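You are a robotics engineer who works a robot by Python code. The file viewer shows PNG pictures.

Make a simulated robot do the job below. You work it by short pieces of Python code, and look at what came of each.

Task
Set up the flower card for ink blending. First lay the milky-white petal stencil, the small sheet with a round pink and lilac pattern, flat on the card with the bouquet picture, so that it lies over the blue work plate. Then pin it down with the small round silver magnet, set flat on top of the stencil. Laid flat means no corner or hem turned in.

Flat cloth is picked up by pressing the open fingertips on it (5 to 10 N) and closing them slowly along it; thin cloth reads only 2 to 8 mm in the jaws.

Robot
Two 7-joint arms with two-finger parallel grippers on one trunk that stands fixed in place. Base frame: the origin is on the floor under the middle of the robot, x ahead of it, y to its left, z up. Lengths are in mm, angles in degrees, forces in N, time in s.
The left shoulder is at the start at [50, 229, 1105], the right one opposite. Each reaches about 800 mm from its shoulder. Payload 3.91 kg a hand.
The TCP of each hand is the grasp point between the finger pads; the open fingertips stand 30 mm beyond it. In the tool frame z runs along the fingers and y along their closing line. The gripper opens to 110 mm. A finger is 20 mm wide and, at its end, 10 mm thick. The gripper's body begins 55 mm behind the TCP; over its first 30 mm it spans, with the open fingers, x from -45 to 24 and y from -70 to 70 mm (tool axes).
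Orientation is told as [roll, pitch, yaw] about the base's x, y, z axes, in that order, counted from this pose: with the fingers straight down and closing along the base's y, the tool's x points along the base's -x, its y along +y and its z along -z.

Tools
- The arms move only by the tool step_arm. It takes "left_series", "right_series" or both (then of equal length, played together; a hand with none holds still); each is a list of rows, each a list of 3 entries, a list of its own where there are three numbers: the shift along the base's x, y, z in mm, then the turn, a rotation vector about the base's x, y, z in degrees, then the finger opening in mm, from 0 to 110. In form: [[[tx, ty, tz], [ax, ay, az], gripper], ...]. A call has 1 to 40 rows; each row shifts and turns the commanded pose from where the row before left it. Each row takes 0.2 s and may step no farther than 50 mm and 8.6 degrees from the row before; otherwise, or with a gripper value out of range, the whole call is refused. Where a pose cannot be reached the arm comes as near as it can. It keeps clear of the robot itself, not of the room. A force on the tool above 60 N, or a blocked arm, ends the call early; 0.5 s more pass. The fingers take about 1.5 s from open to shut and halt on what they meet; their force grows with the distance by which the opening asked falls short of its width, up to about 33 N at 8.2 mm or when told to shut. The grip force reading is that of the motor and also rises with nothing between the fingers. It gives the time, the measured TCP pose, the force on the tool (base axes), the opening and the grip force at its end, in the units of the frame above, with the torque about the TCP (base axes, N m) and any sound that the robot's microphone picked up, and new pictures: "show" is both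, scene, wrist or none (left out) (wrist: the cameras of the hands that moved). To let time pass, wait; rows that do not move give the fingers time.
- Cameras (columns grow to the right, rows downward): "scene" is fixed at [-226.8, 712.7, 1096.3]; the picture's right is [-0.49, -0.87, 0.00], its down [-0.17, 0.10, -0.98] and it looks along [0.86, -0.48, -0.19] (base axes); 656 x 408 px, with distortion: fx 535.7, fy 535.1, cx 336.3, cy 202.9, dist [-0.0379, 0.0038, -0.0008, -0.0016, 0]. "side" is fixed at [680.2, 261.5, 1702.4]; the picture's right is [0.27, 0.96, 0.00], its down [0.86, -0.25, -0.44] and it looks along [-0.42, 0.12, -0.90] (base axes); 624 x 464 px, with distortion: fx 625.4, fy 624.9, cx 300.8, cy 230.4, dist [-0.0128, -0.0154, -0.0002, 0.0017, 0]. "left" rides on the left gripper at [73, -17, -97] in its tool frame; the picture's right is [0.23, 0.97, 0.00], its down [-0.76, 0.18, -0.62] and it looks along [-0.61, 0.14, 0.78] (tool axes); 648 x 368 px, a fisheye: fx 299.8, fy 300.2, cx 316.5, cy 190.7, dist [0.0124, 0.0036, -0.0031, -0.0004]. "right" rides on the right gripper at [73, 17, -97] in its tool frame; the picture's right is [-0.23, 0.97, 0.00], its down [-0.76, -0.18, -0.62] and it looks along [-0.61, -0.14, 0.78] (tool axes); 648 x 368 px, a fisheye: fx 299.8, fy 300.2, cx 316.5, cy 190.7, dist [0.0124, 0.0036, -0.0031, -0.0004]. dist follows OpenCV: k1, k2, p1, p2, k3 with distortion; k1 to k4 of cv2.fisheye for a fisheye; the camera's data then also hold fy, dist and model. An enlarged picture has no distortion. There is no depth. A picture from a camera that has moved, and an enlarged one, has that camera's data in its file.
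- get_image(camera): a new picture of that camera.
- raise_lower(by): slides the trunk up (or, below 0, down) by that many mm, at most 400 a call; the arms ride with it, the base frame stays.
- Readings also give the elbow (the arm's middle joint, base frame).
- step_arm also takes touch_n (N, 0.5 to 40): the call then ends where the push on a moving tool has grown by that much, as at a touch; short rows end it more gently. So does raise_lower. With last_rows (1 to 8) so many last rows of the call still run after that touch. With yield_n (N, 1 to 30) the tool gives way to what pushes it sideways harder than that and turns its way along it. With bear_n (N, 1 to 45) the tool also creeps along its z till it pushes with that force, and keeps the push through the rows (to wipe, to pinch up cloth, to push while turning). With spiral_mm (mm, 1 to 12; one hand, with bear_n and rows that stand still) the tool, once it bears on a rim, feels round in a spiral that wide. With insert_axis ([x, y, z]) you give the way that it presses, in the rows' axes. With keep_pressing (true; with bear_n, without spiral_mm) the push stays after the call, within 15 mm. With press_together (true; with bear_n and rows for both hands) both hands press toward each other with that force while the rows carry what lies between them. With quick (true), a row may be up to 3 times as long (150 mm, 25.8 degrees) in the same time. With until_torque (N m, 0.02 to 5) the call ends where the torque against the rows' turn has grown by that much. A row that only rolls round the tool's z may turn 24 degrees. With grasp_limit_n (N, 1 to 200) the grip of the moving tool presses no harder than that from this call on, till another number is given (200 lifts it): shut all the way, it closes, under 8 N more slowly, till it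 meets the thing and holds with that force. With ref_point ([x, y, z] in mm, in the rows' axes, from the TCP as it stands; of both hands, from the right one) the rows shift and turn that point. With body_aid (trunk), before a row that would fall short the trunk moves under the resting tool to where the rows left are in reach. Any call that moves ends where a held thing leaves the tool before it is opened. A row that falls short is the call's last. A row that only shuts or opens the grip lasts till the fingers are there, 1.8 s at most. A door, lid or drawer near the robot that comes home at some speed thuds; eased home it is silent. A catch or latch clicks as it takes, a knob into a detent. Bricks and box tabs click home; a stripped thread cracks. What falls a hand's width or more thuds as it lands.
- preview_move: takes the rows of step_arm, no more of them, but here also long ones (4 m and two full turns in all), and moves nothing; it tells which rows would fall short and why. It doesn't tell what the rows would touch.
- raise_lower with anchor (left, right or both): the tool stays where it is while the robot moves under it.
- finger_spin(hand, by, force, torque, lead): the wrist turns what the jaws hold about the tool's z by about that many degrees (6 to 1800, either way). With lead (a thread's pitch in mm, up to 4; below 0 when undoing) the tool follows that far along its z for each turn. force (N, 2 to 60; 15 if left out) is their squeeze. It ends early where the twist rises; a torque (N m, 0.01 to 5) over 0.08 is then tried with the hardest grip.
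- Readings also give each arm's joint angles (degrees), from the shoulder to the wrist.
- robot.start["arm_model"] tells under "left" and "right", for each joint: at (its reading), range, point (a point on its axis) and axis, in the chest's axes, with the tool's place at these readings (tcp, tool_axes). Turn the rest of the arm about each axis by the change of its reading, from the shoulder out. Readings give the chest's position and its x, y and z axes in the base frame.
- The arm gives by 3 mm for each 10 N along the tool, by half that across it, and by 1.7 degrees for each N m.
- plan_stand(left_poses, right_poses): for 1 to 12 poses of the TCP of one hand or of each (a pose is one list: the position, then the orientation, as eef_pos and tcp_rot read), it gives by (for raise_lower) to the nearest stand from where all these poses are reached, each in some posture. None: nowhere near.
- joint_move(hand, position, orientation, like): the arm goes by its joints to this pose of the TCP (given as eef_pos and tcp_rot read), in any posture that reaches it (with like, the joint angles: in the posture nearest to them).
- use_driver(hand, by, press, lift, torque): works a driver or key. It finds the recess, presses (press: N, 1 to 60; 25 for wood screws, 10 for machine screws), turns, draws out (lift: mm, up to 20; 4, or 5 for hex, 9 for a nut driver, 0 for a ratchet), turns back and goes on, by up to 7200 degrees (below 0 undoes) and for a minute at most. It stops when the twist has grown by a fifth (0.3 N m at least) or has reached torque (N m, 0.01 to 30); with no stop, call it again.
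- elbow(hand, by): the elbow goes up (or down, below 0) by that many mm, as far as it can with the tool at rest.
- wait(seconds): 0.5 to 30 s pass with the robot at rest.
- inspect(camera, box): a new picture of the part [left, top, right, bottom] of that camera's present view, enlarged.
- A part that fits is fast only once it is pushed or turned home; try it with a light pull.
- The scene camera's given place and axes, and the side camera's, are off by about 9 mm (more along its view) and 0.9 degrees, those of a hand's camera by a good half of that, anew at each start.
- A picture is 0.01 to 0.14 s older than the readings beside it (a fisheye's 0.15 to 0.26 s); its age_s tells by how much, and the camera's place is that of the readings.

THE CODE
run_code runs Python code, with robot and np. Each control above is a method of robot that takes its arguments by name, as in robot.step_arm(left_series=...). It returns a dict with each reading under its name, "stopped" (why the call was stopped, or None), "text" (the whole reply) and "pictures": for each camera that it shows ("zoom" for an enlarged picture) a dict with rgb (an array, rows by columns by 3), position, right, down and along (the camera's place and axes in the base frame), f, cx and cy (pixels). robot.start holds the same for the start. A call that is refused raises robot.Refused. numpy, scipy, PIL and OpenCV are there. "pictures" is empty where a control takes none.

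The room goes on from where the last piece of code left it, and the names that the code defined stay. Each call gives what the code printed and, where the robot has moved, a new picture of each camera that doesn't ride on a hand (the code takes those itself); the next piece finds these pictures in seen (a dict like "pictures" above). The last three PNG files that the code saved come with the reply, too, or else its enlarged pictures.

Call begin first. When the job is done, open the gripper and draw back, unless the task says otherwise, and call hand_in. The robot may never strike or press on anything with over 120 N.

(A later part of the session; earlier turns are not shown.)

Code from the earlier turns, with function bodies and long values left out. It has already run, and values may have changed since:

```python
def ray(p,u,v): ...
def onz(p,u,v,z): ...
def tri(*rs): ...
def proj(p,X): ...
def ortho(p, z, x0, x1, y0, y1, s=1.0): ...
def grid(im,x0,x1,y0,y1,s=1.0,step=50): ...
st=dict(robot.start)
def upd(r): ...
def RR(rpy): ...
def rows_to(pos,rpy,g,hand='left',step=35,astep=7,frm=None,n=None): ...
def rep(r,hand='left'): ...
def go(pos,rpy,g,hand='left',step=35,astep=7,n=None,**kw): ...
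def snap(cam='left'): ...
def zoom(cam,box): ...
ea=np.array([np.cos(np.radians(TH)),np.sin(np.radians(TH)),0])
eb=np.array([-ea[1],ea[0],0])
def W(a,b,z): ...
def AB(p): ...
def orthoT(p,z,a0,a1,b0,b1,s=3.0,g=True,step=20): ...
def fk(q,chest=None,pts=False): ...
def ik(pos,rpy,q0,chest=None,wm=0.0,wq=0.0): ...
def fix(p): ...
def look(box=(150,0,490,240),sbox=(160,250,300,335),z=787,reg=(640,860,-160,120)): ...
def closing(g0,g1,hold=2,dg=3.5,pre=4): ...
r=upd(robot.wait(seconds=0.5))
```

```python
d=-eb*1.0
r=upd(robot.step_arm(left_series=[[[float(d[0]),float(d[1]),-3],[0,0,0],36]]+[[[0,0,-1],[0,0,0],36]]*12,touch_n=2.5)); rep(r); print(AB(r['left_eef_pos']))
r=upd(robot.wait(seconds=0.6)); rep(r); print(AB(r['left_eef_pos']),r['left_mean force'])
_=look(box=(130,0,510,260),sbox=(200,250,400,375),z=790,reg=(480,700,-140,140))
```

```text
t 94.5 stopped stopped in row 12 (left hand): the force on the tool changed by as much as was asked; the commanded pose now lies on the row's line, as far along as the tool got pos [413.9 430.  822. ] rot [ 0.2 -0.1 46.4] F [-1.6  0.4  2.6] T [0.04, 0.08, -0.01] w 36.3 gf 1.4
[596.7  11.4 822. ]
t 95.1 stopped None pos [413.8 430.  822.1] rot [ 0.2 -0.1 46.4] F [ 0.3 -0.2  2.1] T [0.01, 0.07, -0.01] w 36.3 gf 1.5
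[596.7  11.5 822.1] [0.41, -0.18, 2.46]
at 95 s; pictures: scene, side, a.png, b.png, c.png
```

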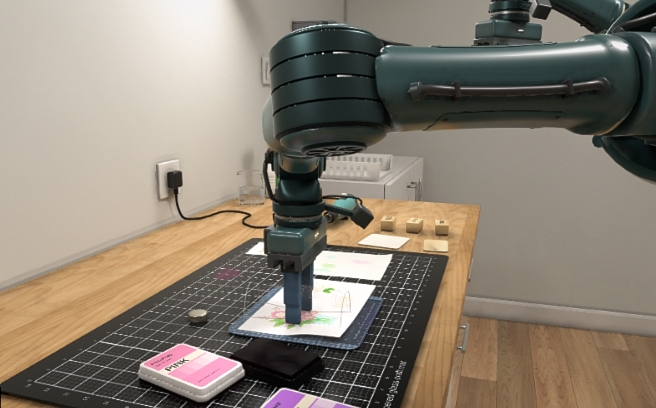

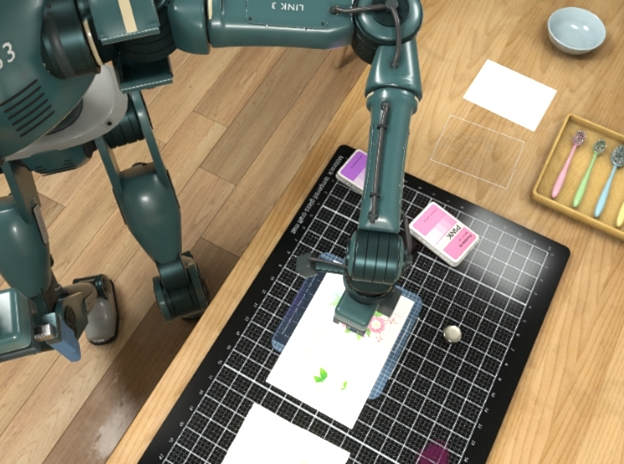

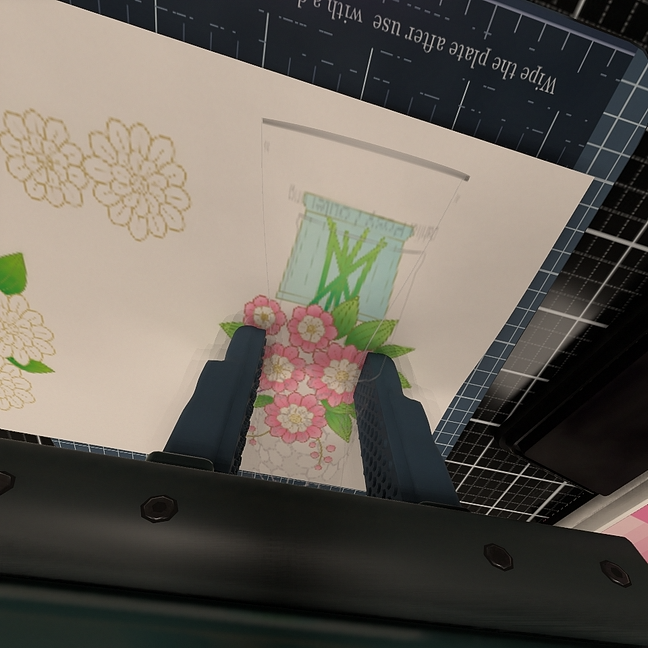

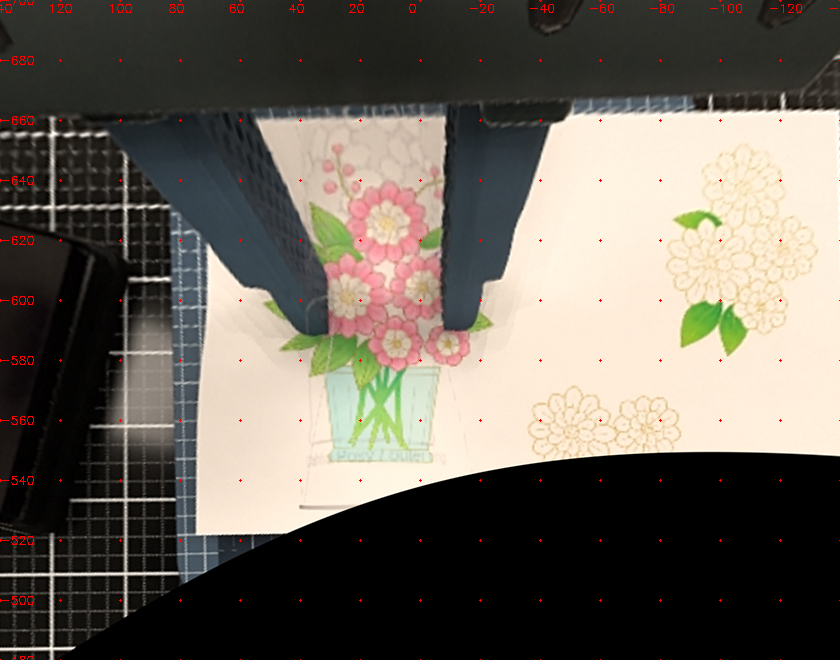

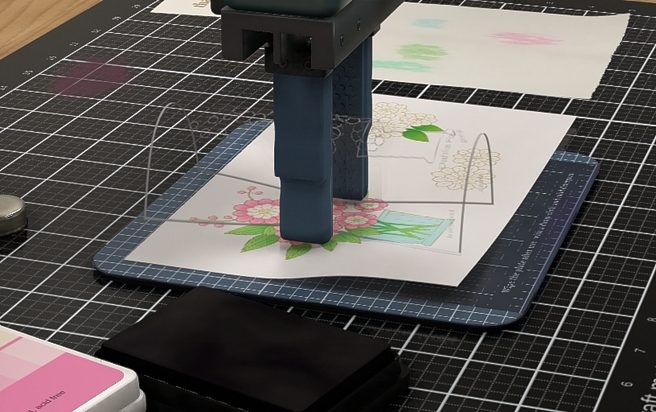

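```python
d=eb*0.8-ea*0.8
r=upd(robot.step_arm(left_series=[[[0,0,1],[0,0,0],36],[[float(d[0]),float(d[1]),1],[0,0,0],36]])); rep(r); print(AB(r['left_eef_pos']))
r=upd(robot.wait(seconds=1)); rep(r); print(AB(r['left_eef_pos']),r['left_mean force'])
_=look(box=(130,0,510,260),sbox=(200,250,400,375),z=791,reg=(480,700,-140,140))
```

```text
t 95.8 stopped None pos [412.6 430.7 823.2] rot [ 0.1 -0.1 46.4] F [ 0.8  0.6 -1.2] T [-0.02, -0.05, 0.03] w 36.3 gf 1.9
[596.3  12.8 823.2]
t 96.8 stopped None pos [412.8 430.7 823.3] rot [ 0.1 -0.1 46.4] F [ 0.7 -0.1  0.8] T [0.0, -0.02, 0.0] w 36.3 gf 1.1
[596.4  12.7 823.3] [-0.01, 0.26, 0.02]
at 97 s; pictures: scene, side, a.png, b.png, c.png
```

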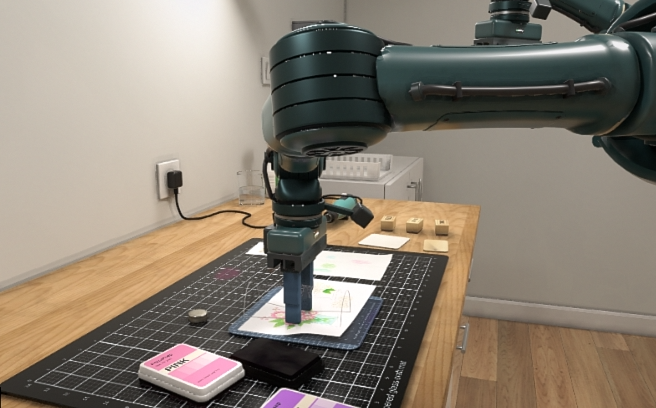

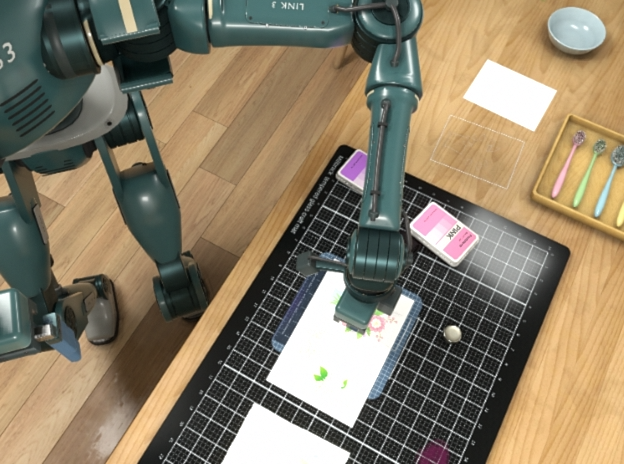

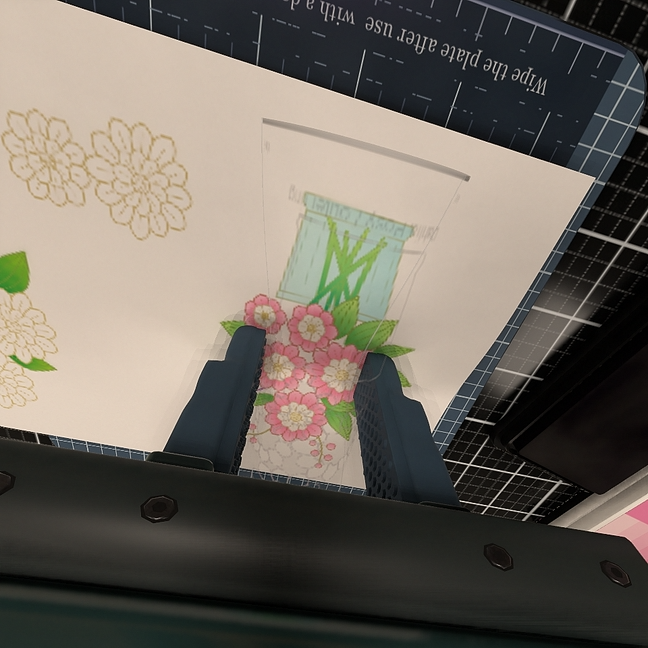

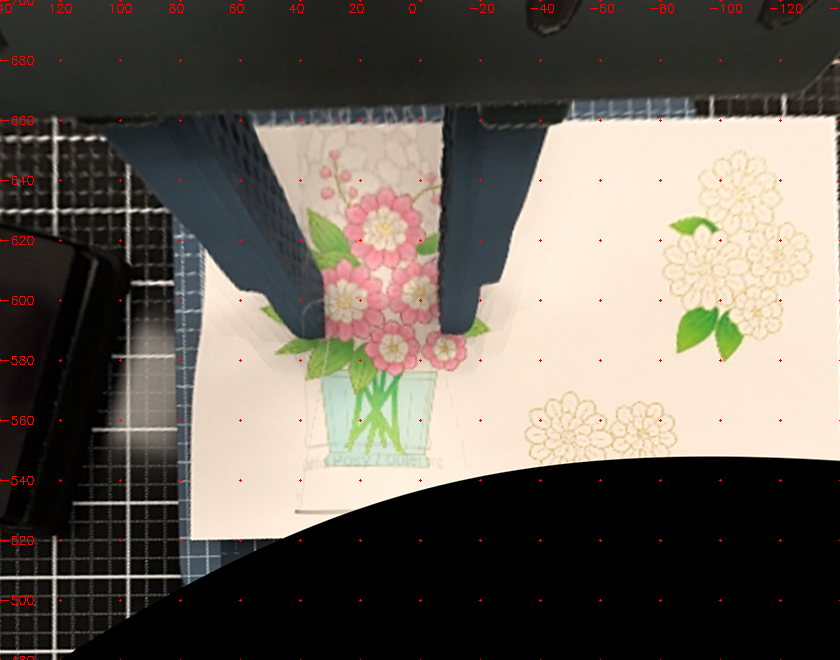

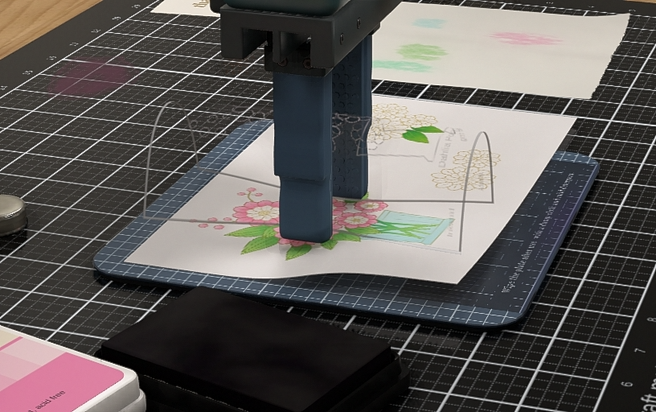

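```python
z1=zoom('scene',[285,300,365,350])
z2=zoom('left',[320,30,440,150])
z3=zoom('scene',[235,295,315,345])
```

```text
at 97 s; pictures: 154_zoom.png, 155_zoom.png, 156_zoom.png
```

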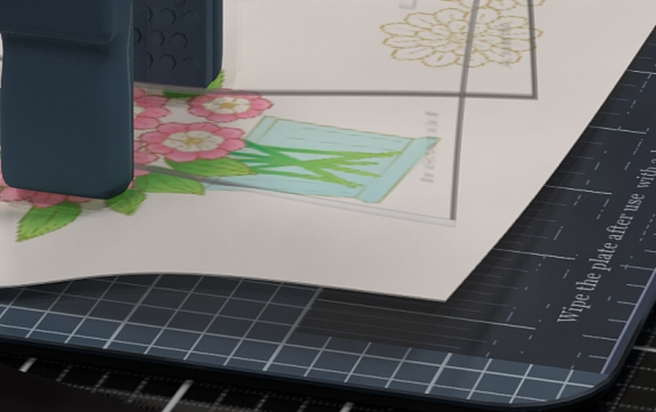

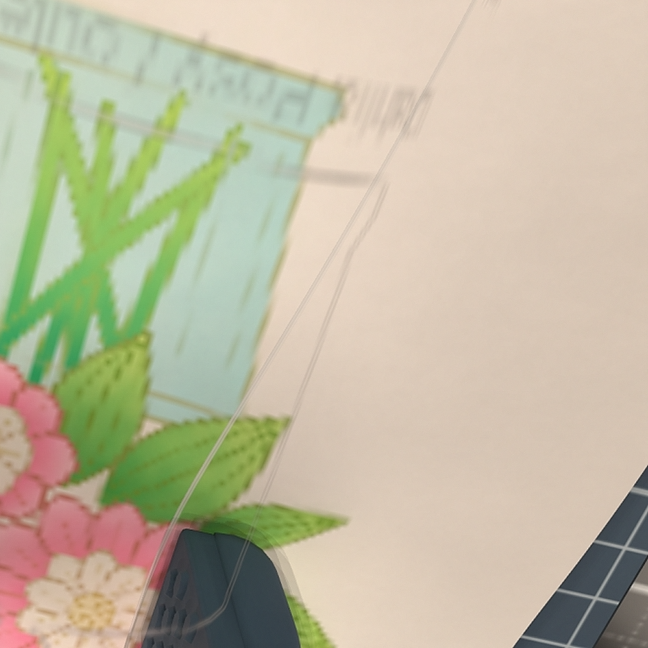

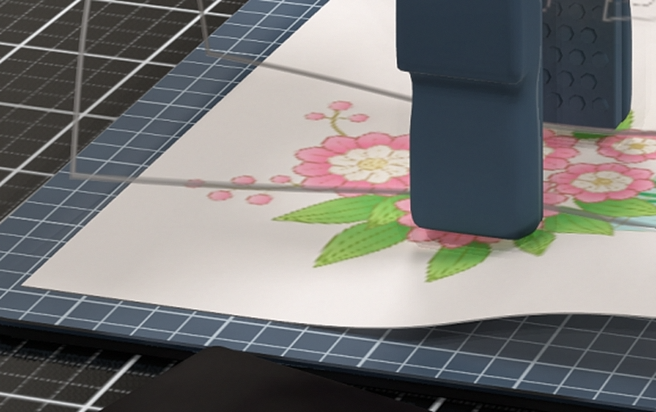

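```python
r=upd(robot.step_arm(left_series=[[[0,0,1],[0,0,0],36]]*5)); rep(r); print(AB(r['left_eef_pos']))
r=upd(robot.wait(seconds=1)); rep(r); print(AB(r['left_eef_pos']),r['left_mean force'])
z1=zoom('scene',[285,295,365,345])
z2=zoom('scene',[220,265,390,360])
z3=zoom('left',[130,0,510,260])
```

```text
t 98.0 stopped None pos [411.8 431.5 828.3] rot [ 0.1 -0.1 46.4] F [ 0.1  0.3 -0.5] T [0.01, 0.0, 0.05] w 36.3 gf 1.3
[596.3  13.9 828.3]
t 99.0 stopped None pos [411.8 431.4 828.2] rot [ 0.1 -0.1 46.4] F [-0.3 -0.9  0.1] T [0.03, -0.01, 0.01] w 36.3 gf 1.8
[596.2  13.9 828.2] [0.03, 0.03, -0.07]
at 99 s; pictures: scene, side, 159_zoom.png, 160_zoom.png, 161_zoom.png
```

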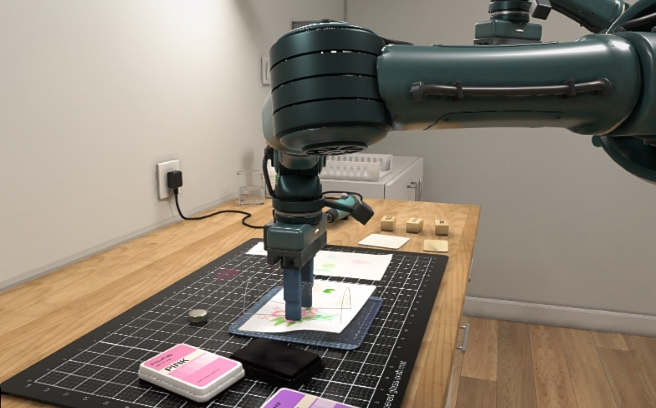

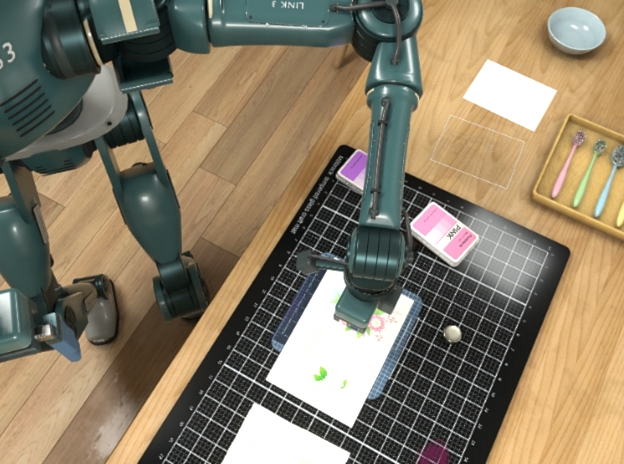

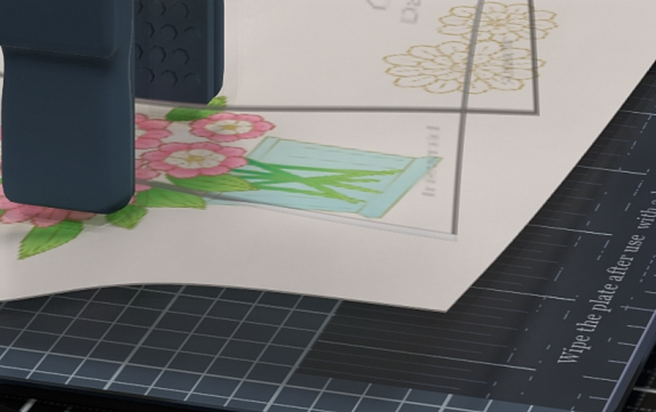

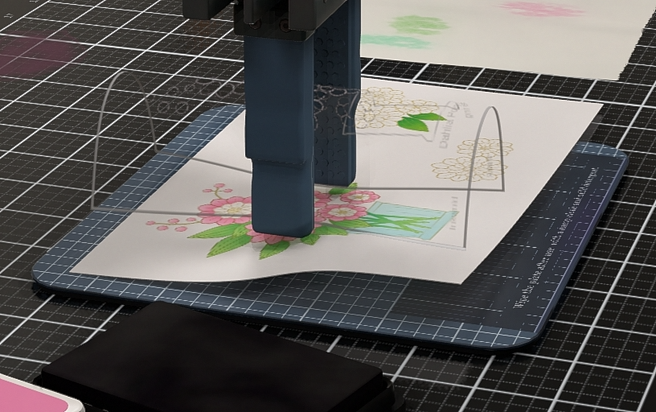

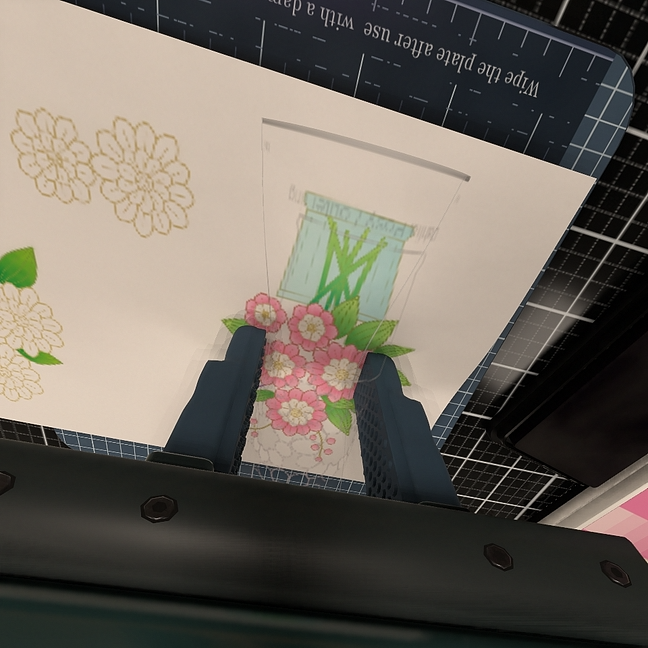

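```python
r=upd(robot.step_arm(left_series=[[[0,0,2],[0,0,0],36]]*7)); rep(r); print(AB(r['left_eef_pos']))
r=upd(robot.wait(seconds=2)); rep(r); print(AB(r['left_eef_pos']),r['left_mean force'])
z1=zoom('scene',[285,285,365,335])
z2=zoom('scene',[220,255,390,360])
z3=zoom('left',[130,0,510,260])
```

```text
t 100.7 stopped None pos [412.1 430.4 841.4] rot [ 0.1  0.  46.4] F [ 0.1 -0.2  0. ] T [0.04, -0.04, 0.0] w 36.3 gf 1.4
[595.7  12.9 841.4]
t 102.7 stopped None pos [412.2 430.4 841.1] rot [ 0.1  0.  46.4] F [-0.2 -0.8  0.2] T [0.01, 0.0, 0.0] w 36.3 gf 1.4
[595.8  12.9 841.1] [0.1, 0.19, -0.29]
at 103 s; pictures: scene, side, 165_zoom.png, 166_zoom.png, 167_zoom.png
```

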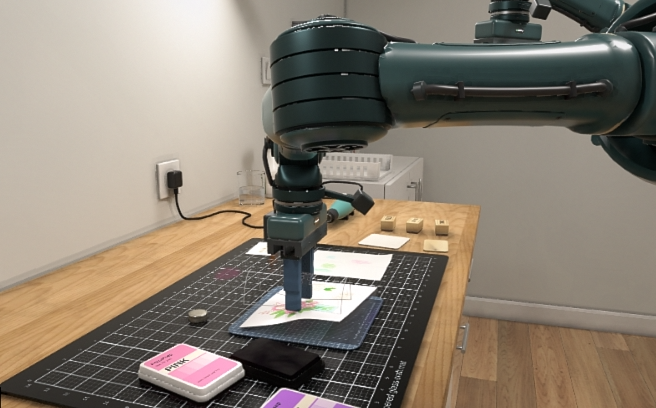

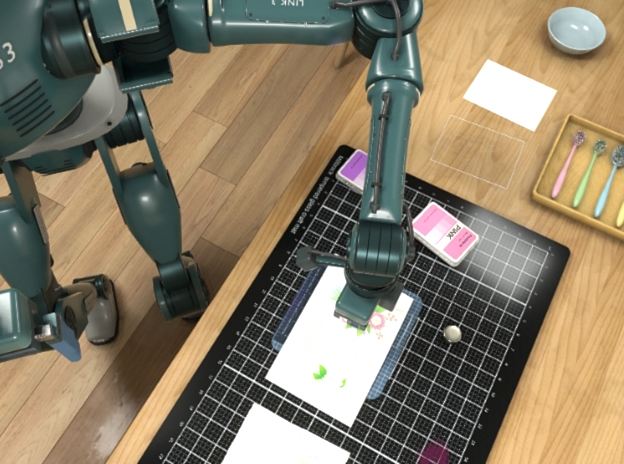

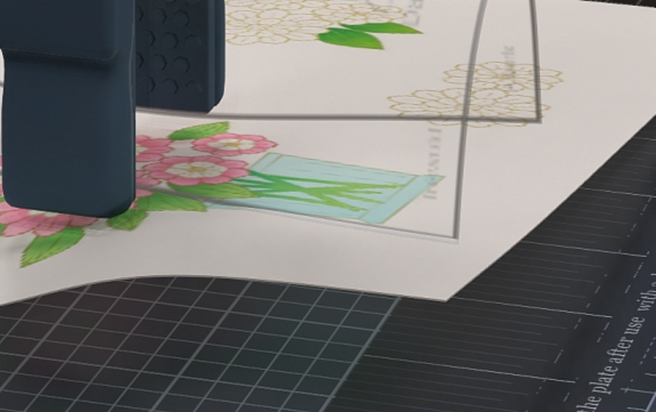

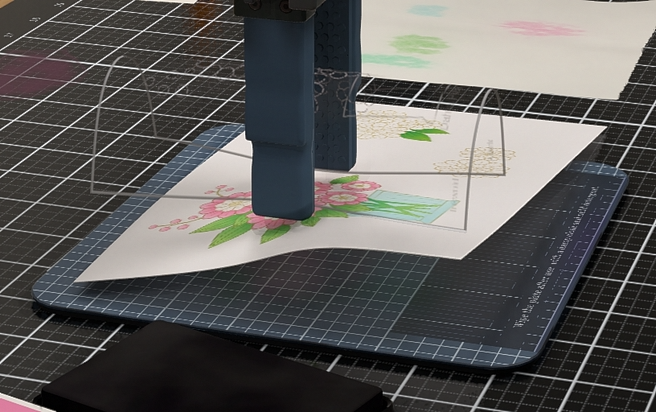

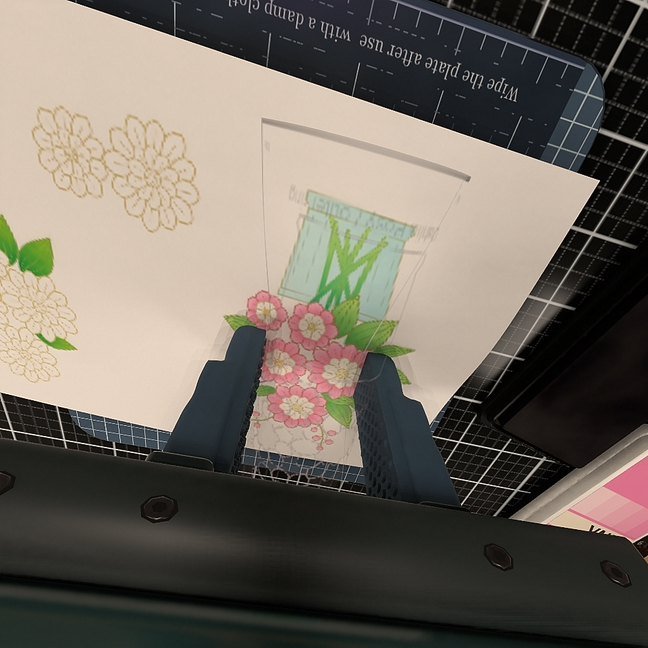

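```python
za=zoom('scene',[295,298,335,323])
r=upd(robot.wait(seconds=10)); rep(r); print(AB(r['left_eef_pos']),r['left_mean force'])
zb=zoom('scene',[295,298,335,323])
z2=zoom('scene',[220,255,390,360])
```

```text
t 112.7 stopped None pos [412.2 430.4 841.1] rot [ 0.1  0.  46.4] F [-0.3 -0.2 -0.3] T [-0.04, -0.05, -0.03] w 36.3 gf 1.7
[595.8  12.9 841.1] [-0.02, 0.04, -0.03]
at 113 s; pictures: scene, side, 169_zoom.png, 171_zoom.png, 172_zoom.png
```

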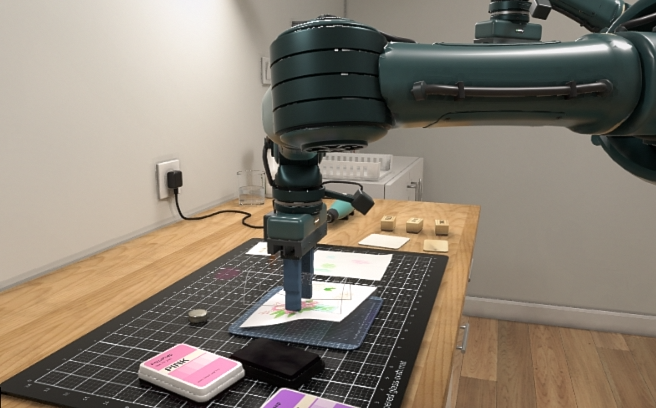

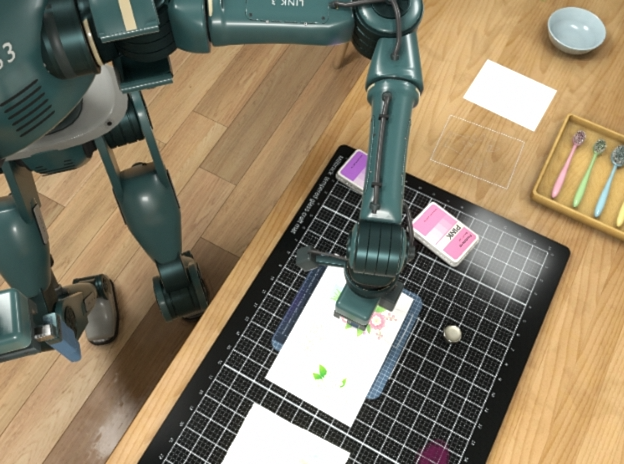

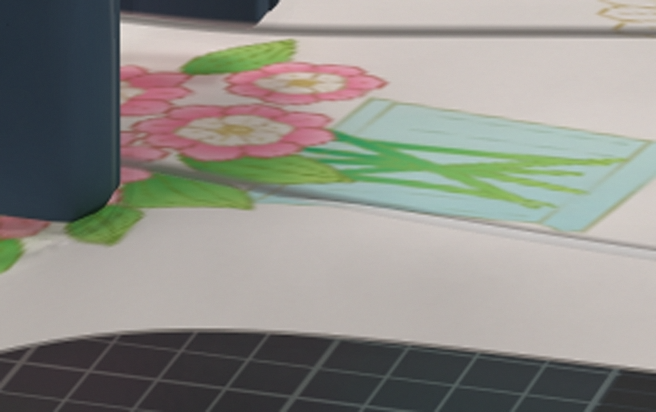

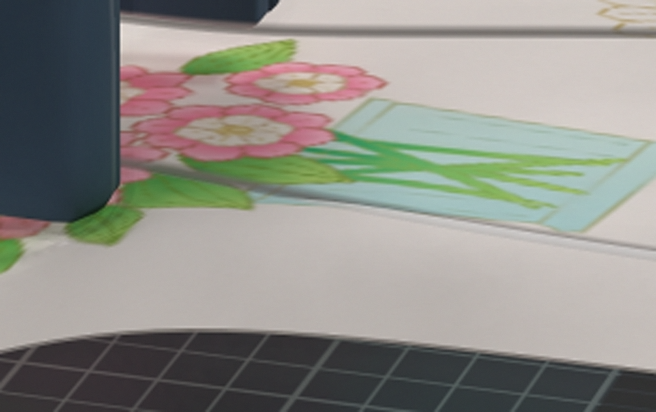

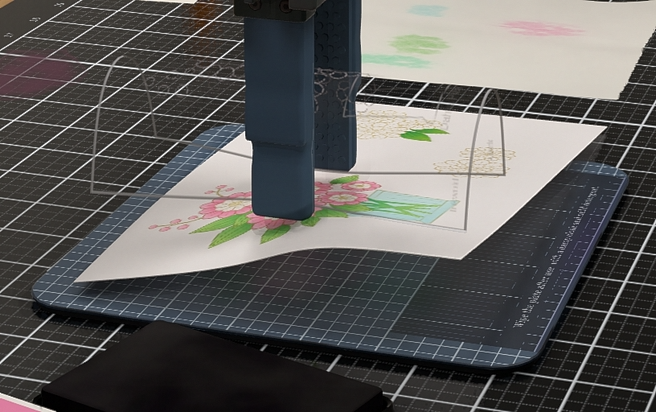

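```python
def flex(g0,g1,hold=1,dz=0):
    n=max(1,int(abs(g0-g1)//3.5)); rows=[]; gp=g0
    for g in np.linspace(g0,g1,n+1)[1:]:
        d=eb*(gp-g)/2+np.array([0,0,dz/n]); gp=g
        rows.append([list(map(float,d)),[0,0,0],float(g)])
        rows+=[[[0,0,0],[0,0,0],float(g)]]*(hold-1)
    r=upd(robot.step_arm(left_series=rows+[[[0,0,0],[0,0,0],float(g1)]]*2)); rep(r); print(AB(r['left_eef_pos'])); return r
def see():
    zoom('scene',[280,285,360,335]); zoom('scene',[220,255,390,360]); zoom('left',[130,0,510,260])
flex(36,22,hold=2); see()
```

```text
t 115.3 stopped None pos [406.3 435.  841.8] rot [-0.1  0.3 46.5] F [ 0.4  0.2 -0.5] T [-0.02, 0.0, 0.0] w 22.8 gf 3.2
[594.9  20.3 841.8]
at 115 s; pictures: scene, side, 175_zoom.png, 176_zoom.png, 177_zoom.png
```

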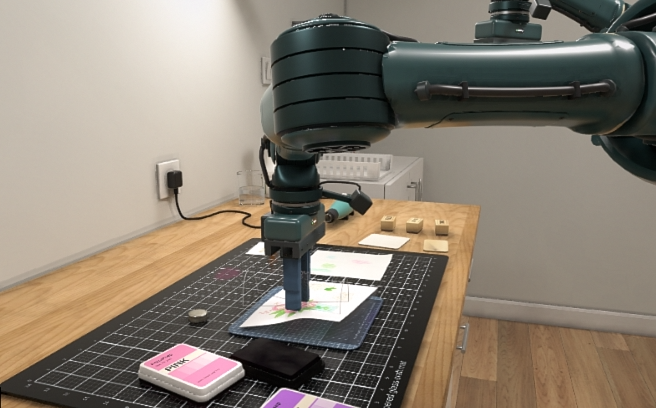

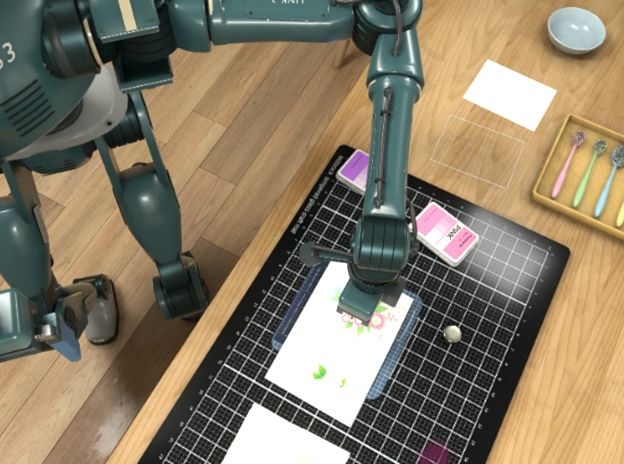

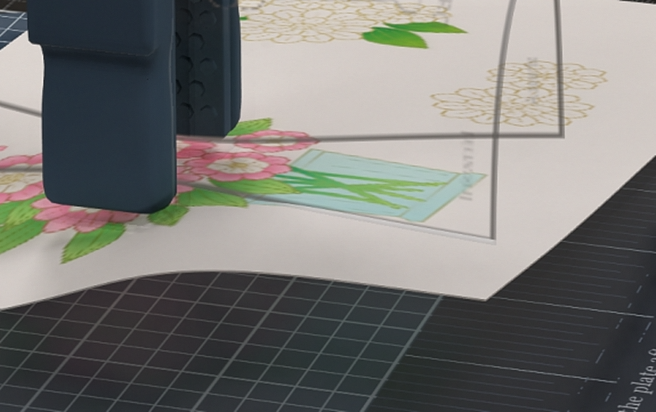

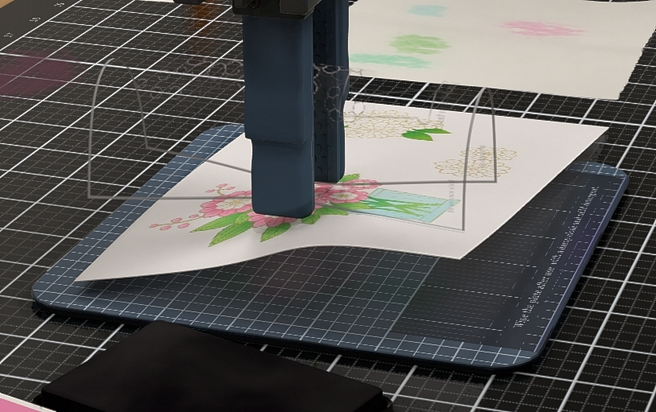

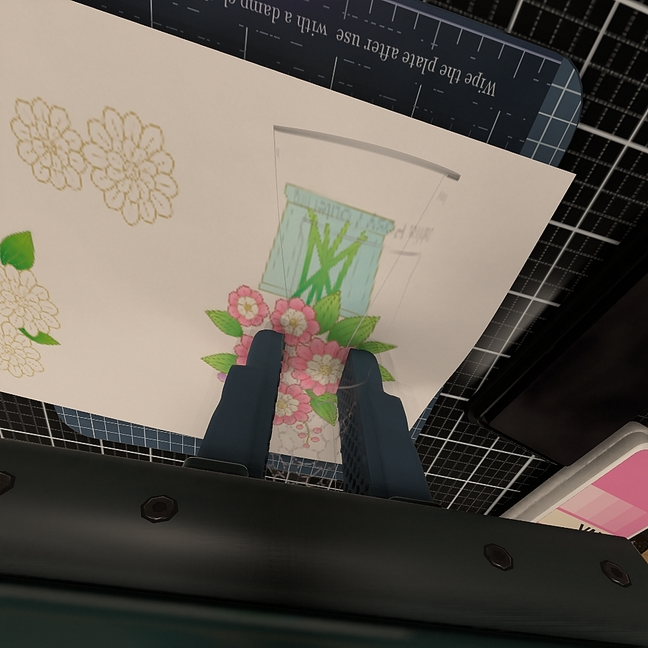

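```python
def roll(deg,ref,g,n=None,axis=None,shift=(0,0,0),prev=False):
    axis=ea if axis is None else axis
    n=n or int(np.ceil(abs(deg)/3))
    rows=[[list(map(float,np.array(shift)/n)),list(map(float,axis*deg/n)),float(g)]]*n
    if prev:
        print(robot.preview_move(left_series=rows)['text']); return
    r=upd(robot.step_arm(left_series=rows,ref_point=list(map(float,ref)))); rep(r); print(AB(r['left_eef_pos']),st['left_joint angles']); return r
def tipref(yoff):
    R=RR(st['left_tcp_rot']).as_matrix()
    return R@np.array([0,yoff,-30.])
roll(-30,tipref(12),22,prev=True)
roll(-30,tipref(12),22)
robot.wait(seconds=1)
see()
```

```text
every row is in reach
t 117.8 stopped None pos [395.4 445.6 843.8] rot [-29.9   0.9  46.3] F [ 0.2 -0.2  0.2] T [0.02, 0.03, 0.0] w 22.8 gf 3.1
[594.7  35.5 843.8] [83.8, 94.5, -101.9, 103.2, 108.8, -49.7, 44.5]
at 119 s; pictures: scene, side, 182_zoom.png, 183_zoom.png, 184_zoom.png
```

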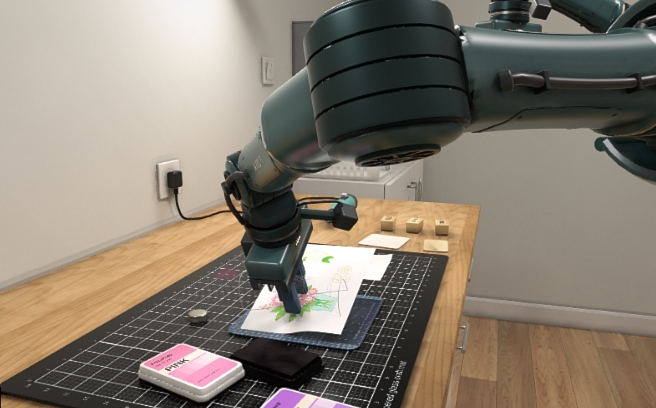

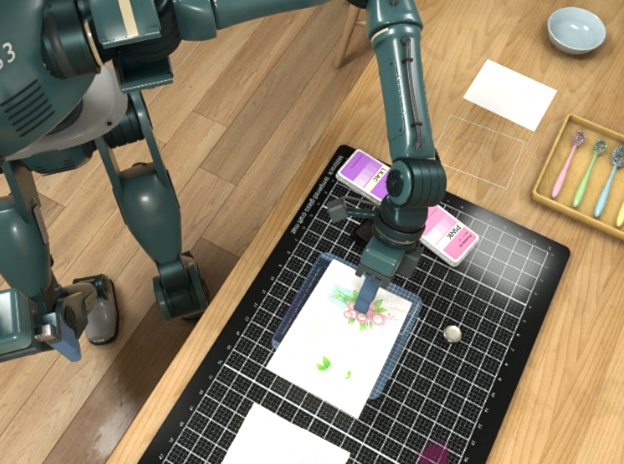

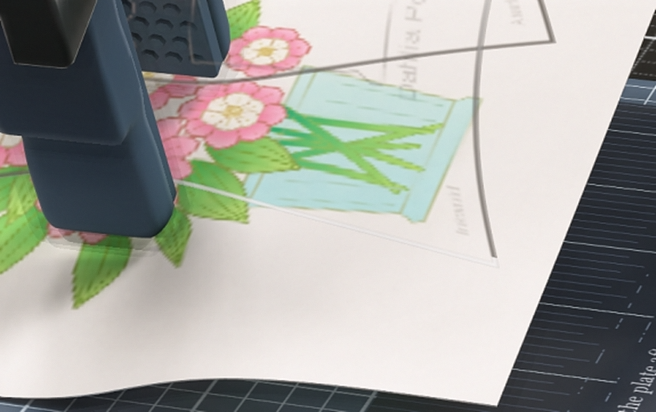

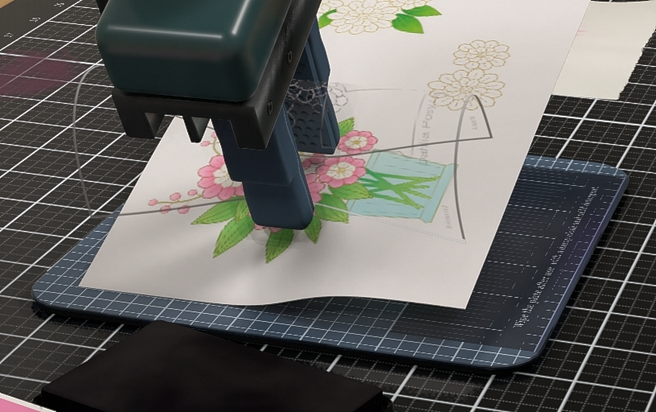

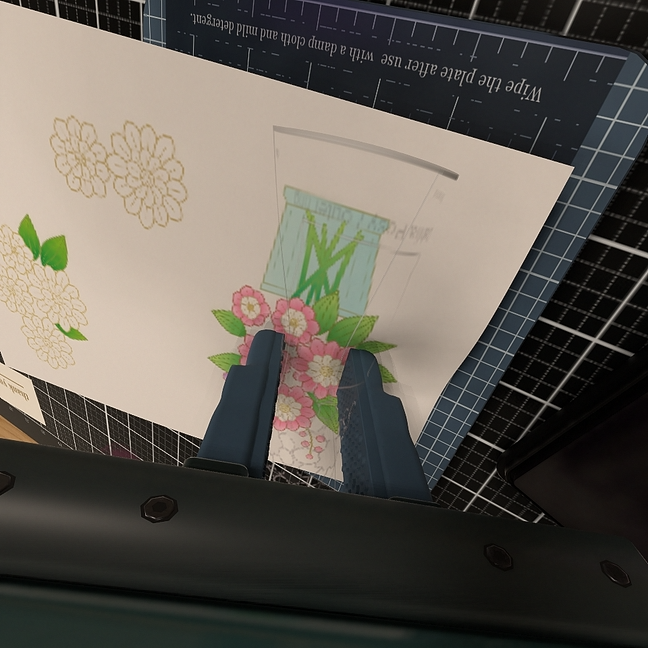

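```python
roll(30,tipref(12),22)
flex(22,36)
p=AB(st['left_eef_pos'])
go(W(596,13,827),[0,0,46.4],36,step=2)
flex(36,60,hold=2)
robot.wait(seconds=0.5)
see()
```

```text
t 121.3 stopped None pos [407.4 435.2 841.7] rot [ 0.1  0.  46.4] F [0.7 0.8 0.3] T [0.0, -0.04, -0.01] w 22.8 gf 3.3
[595.8  19.7 841.7] [85.8, 78.8, -98.4, 100.9, 86.6, -77.9, 68.9]
t 122.5 stopped None pos [412.9 430.4 841.3] rot [ 0.1  0.  46.4] F [ 0.4 -0.4  0.5] T [-0.01, 0.01, -0.01] w 36.3 gf 1.1
[596.3  12.4 841.3]
t 124.5 stopped None pos [411.3 430.1 828.5] rot [ 0.1  0.  46.4] F [-0.4 -1.  -0.1] T [-0.05, -0.01, 0.03] w 36.3 gf 1.5
t 127.4 stopped None pos [419.7 421.9 827. ] rot [-0.2  0.3 46.3] F [ 0.6 -0.5  0.7] T [-0.01, 0.01, -0.01] w 60.1 gf 0.7
[595.1   1.6 827. ]
at 128 s; pictures: scene, side, 191_zoom.png, 192_zoom.png, 193_zoom.png
```

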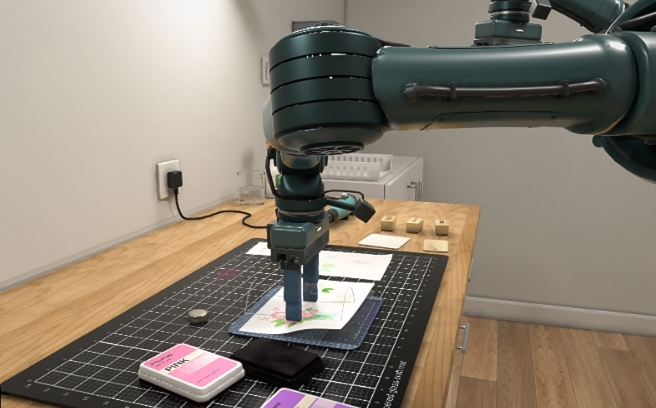

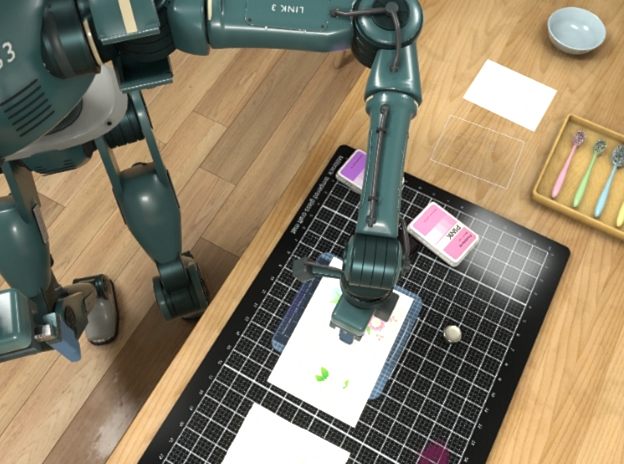

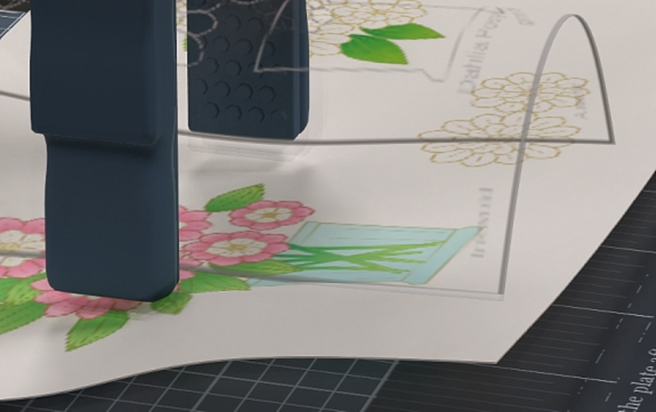

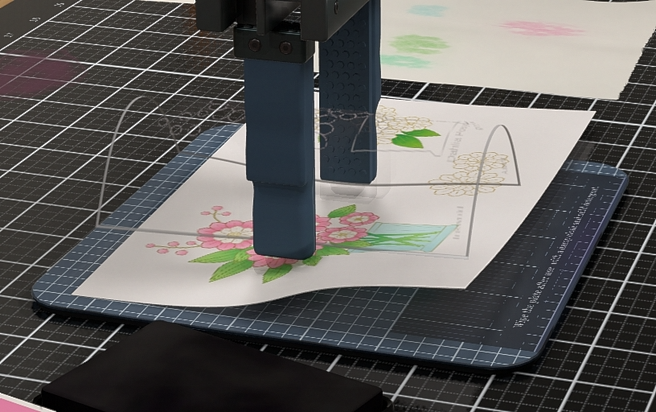

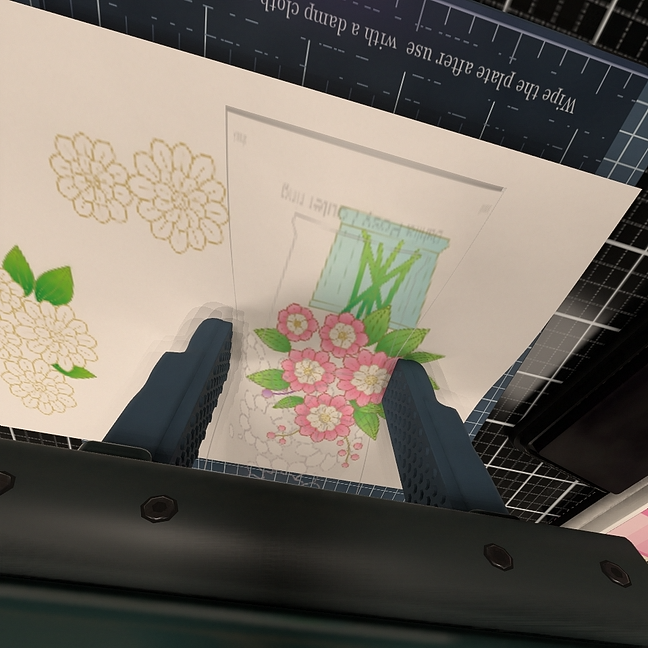

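```python
flex(60,85,hold=2)
robot.wait(seconds=0.5)
see()
```

```text
t 131.9 stopped None pos [429.6 412.9 827.8] rot [-0.2  0.1 46.4] F [-0.1  0.8  0.2] T [-0.02, -0.02, -0.02] w 84.5 gf 0.8
[595.7 -11.8 827.8]
at 132 s; pictures: scene, side, 197_zoom.png, 198_zoom.png, 199_zoom.png
```

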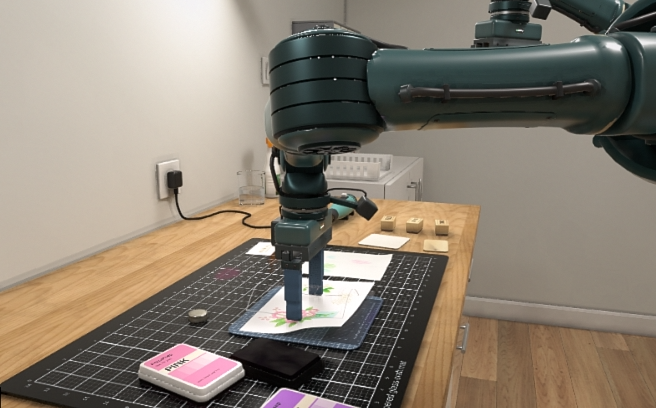

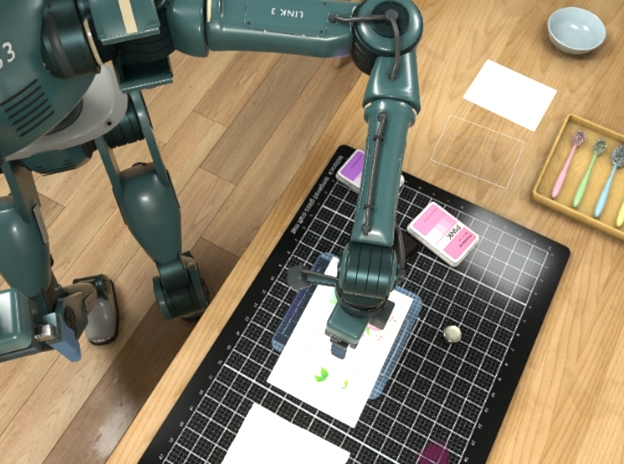

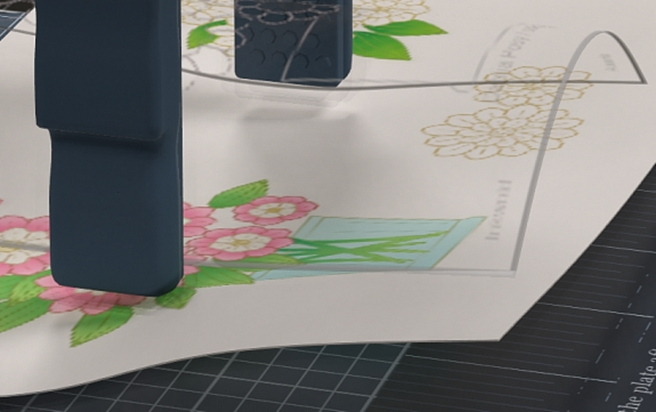

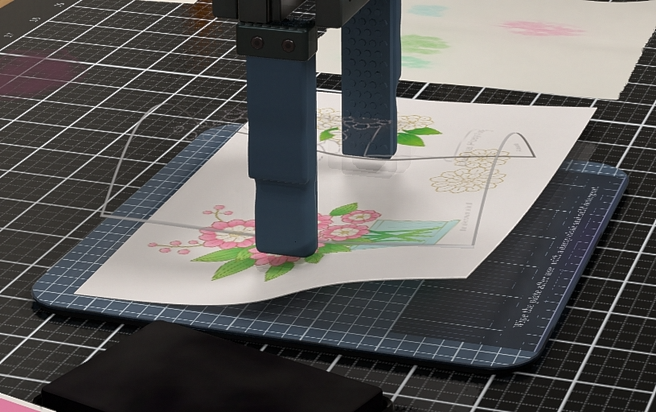

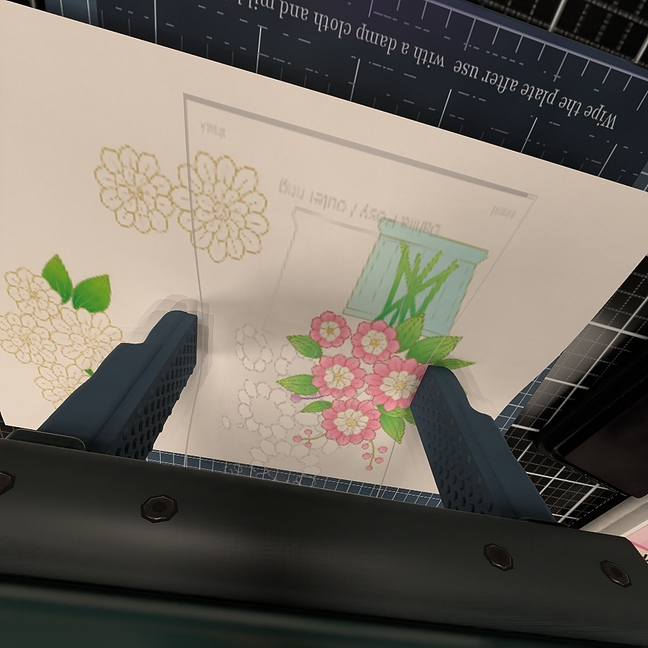

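```python
flex(85,103,hold=3,dz=-1.5)
r=upd(robot.step_arm(left_series=[[[0,0,0],[0,0,0],106.5]]*3+[[[0,0,0],[0,0,0],110]]*4)); rep(r)
robot.wait(seconds=1)
see()
```

```text
t 135.9 stopped None pos [436.3 406.3 828.2] rot [-0.2  0.2 46.4] F [0.1 0.  0.2] T [0.01, -0.01, -0.01] w 102.4 gf 0.3
[595.8 -21.2 828.2]
t 137.5 stopped None pos [436.3 406.3 828.3] rot [-0.2  0.2 46.4] F [0.4 0.1 0.2] T [0.0, 0.01, 0.01] w 109.9 gf 0.1
at 139 s; pictures: scene, side, 204_zoom.png, 205_zoom.png, 206_zoom.png
```

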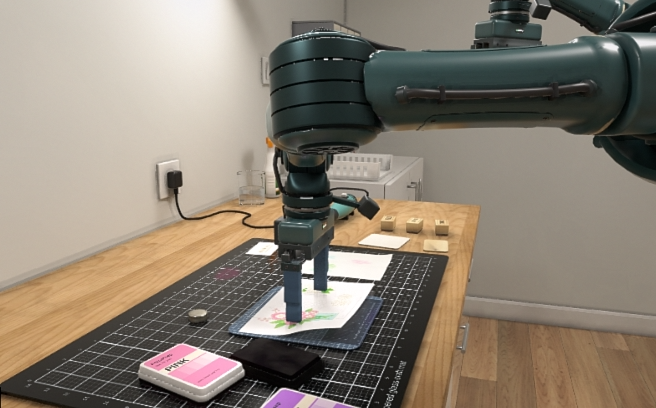

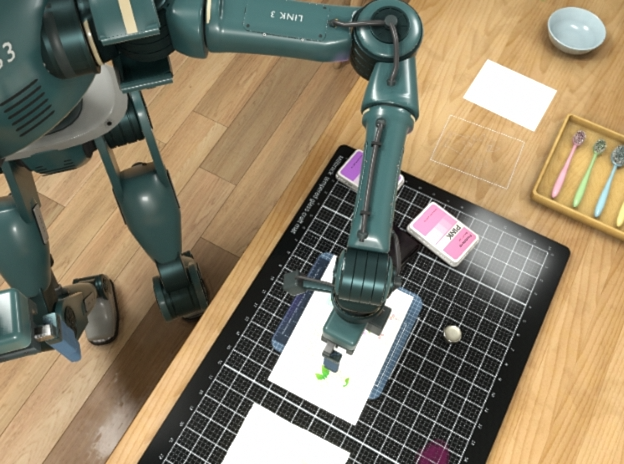

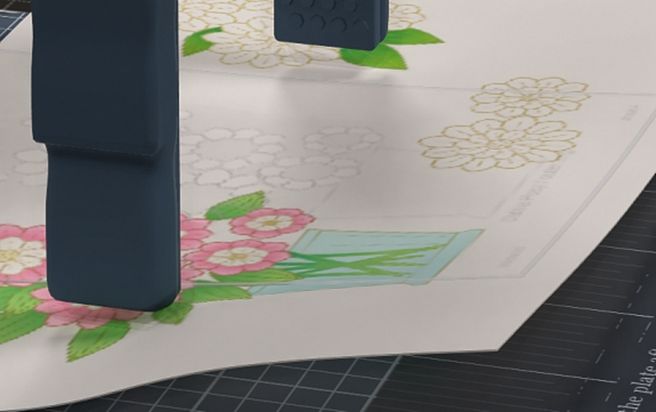

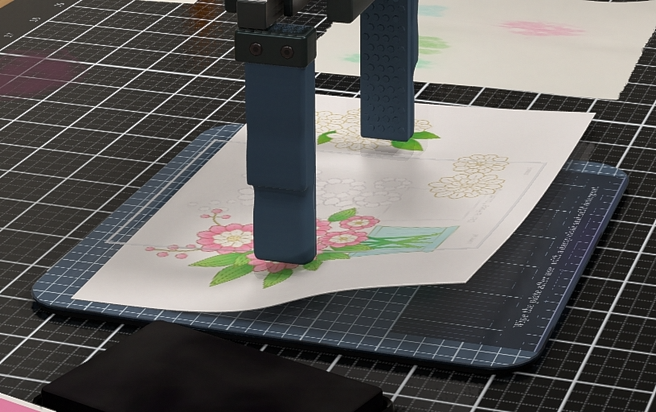

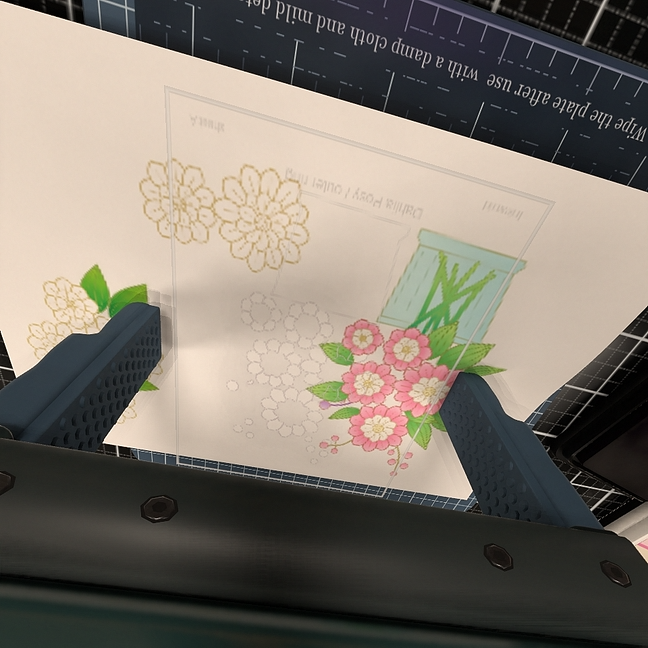

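```python
r=upd(robot.step_arm(left_series=[[[0,0,1],[0,0,0],110]]*6)); rep(r); print(AB(r['left_eef_pos']))
robot.wait(seconds=1)
zoom('scene',[270,300,330,338]); zoom('scene',[220,255,390,360]); zoom('left',[380,100,480,200])
```

```text
t 140.0 stopped None pos [435.5 406.  832.3] rot [-0.2  0.2 46.4] F [-0.7 -0.2  0.1] T [-0.04, 0.01, 0.01] w 109.9 gf 0.0
[595.  -20.9 832.3]
at 141 s; pictures: scene, side, 210_zoom.png, 211_zoom.png, 212_zoom.png
```

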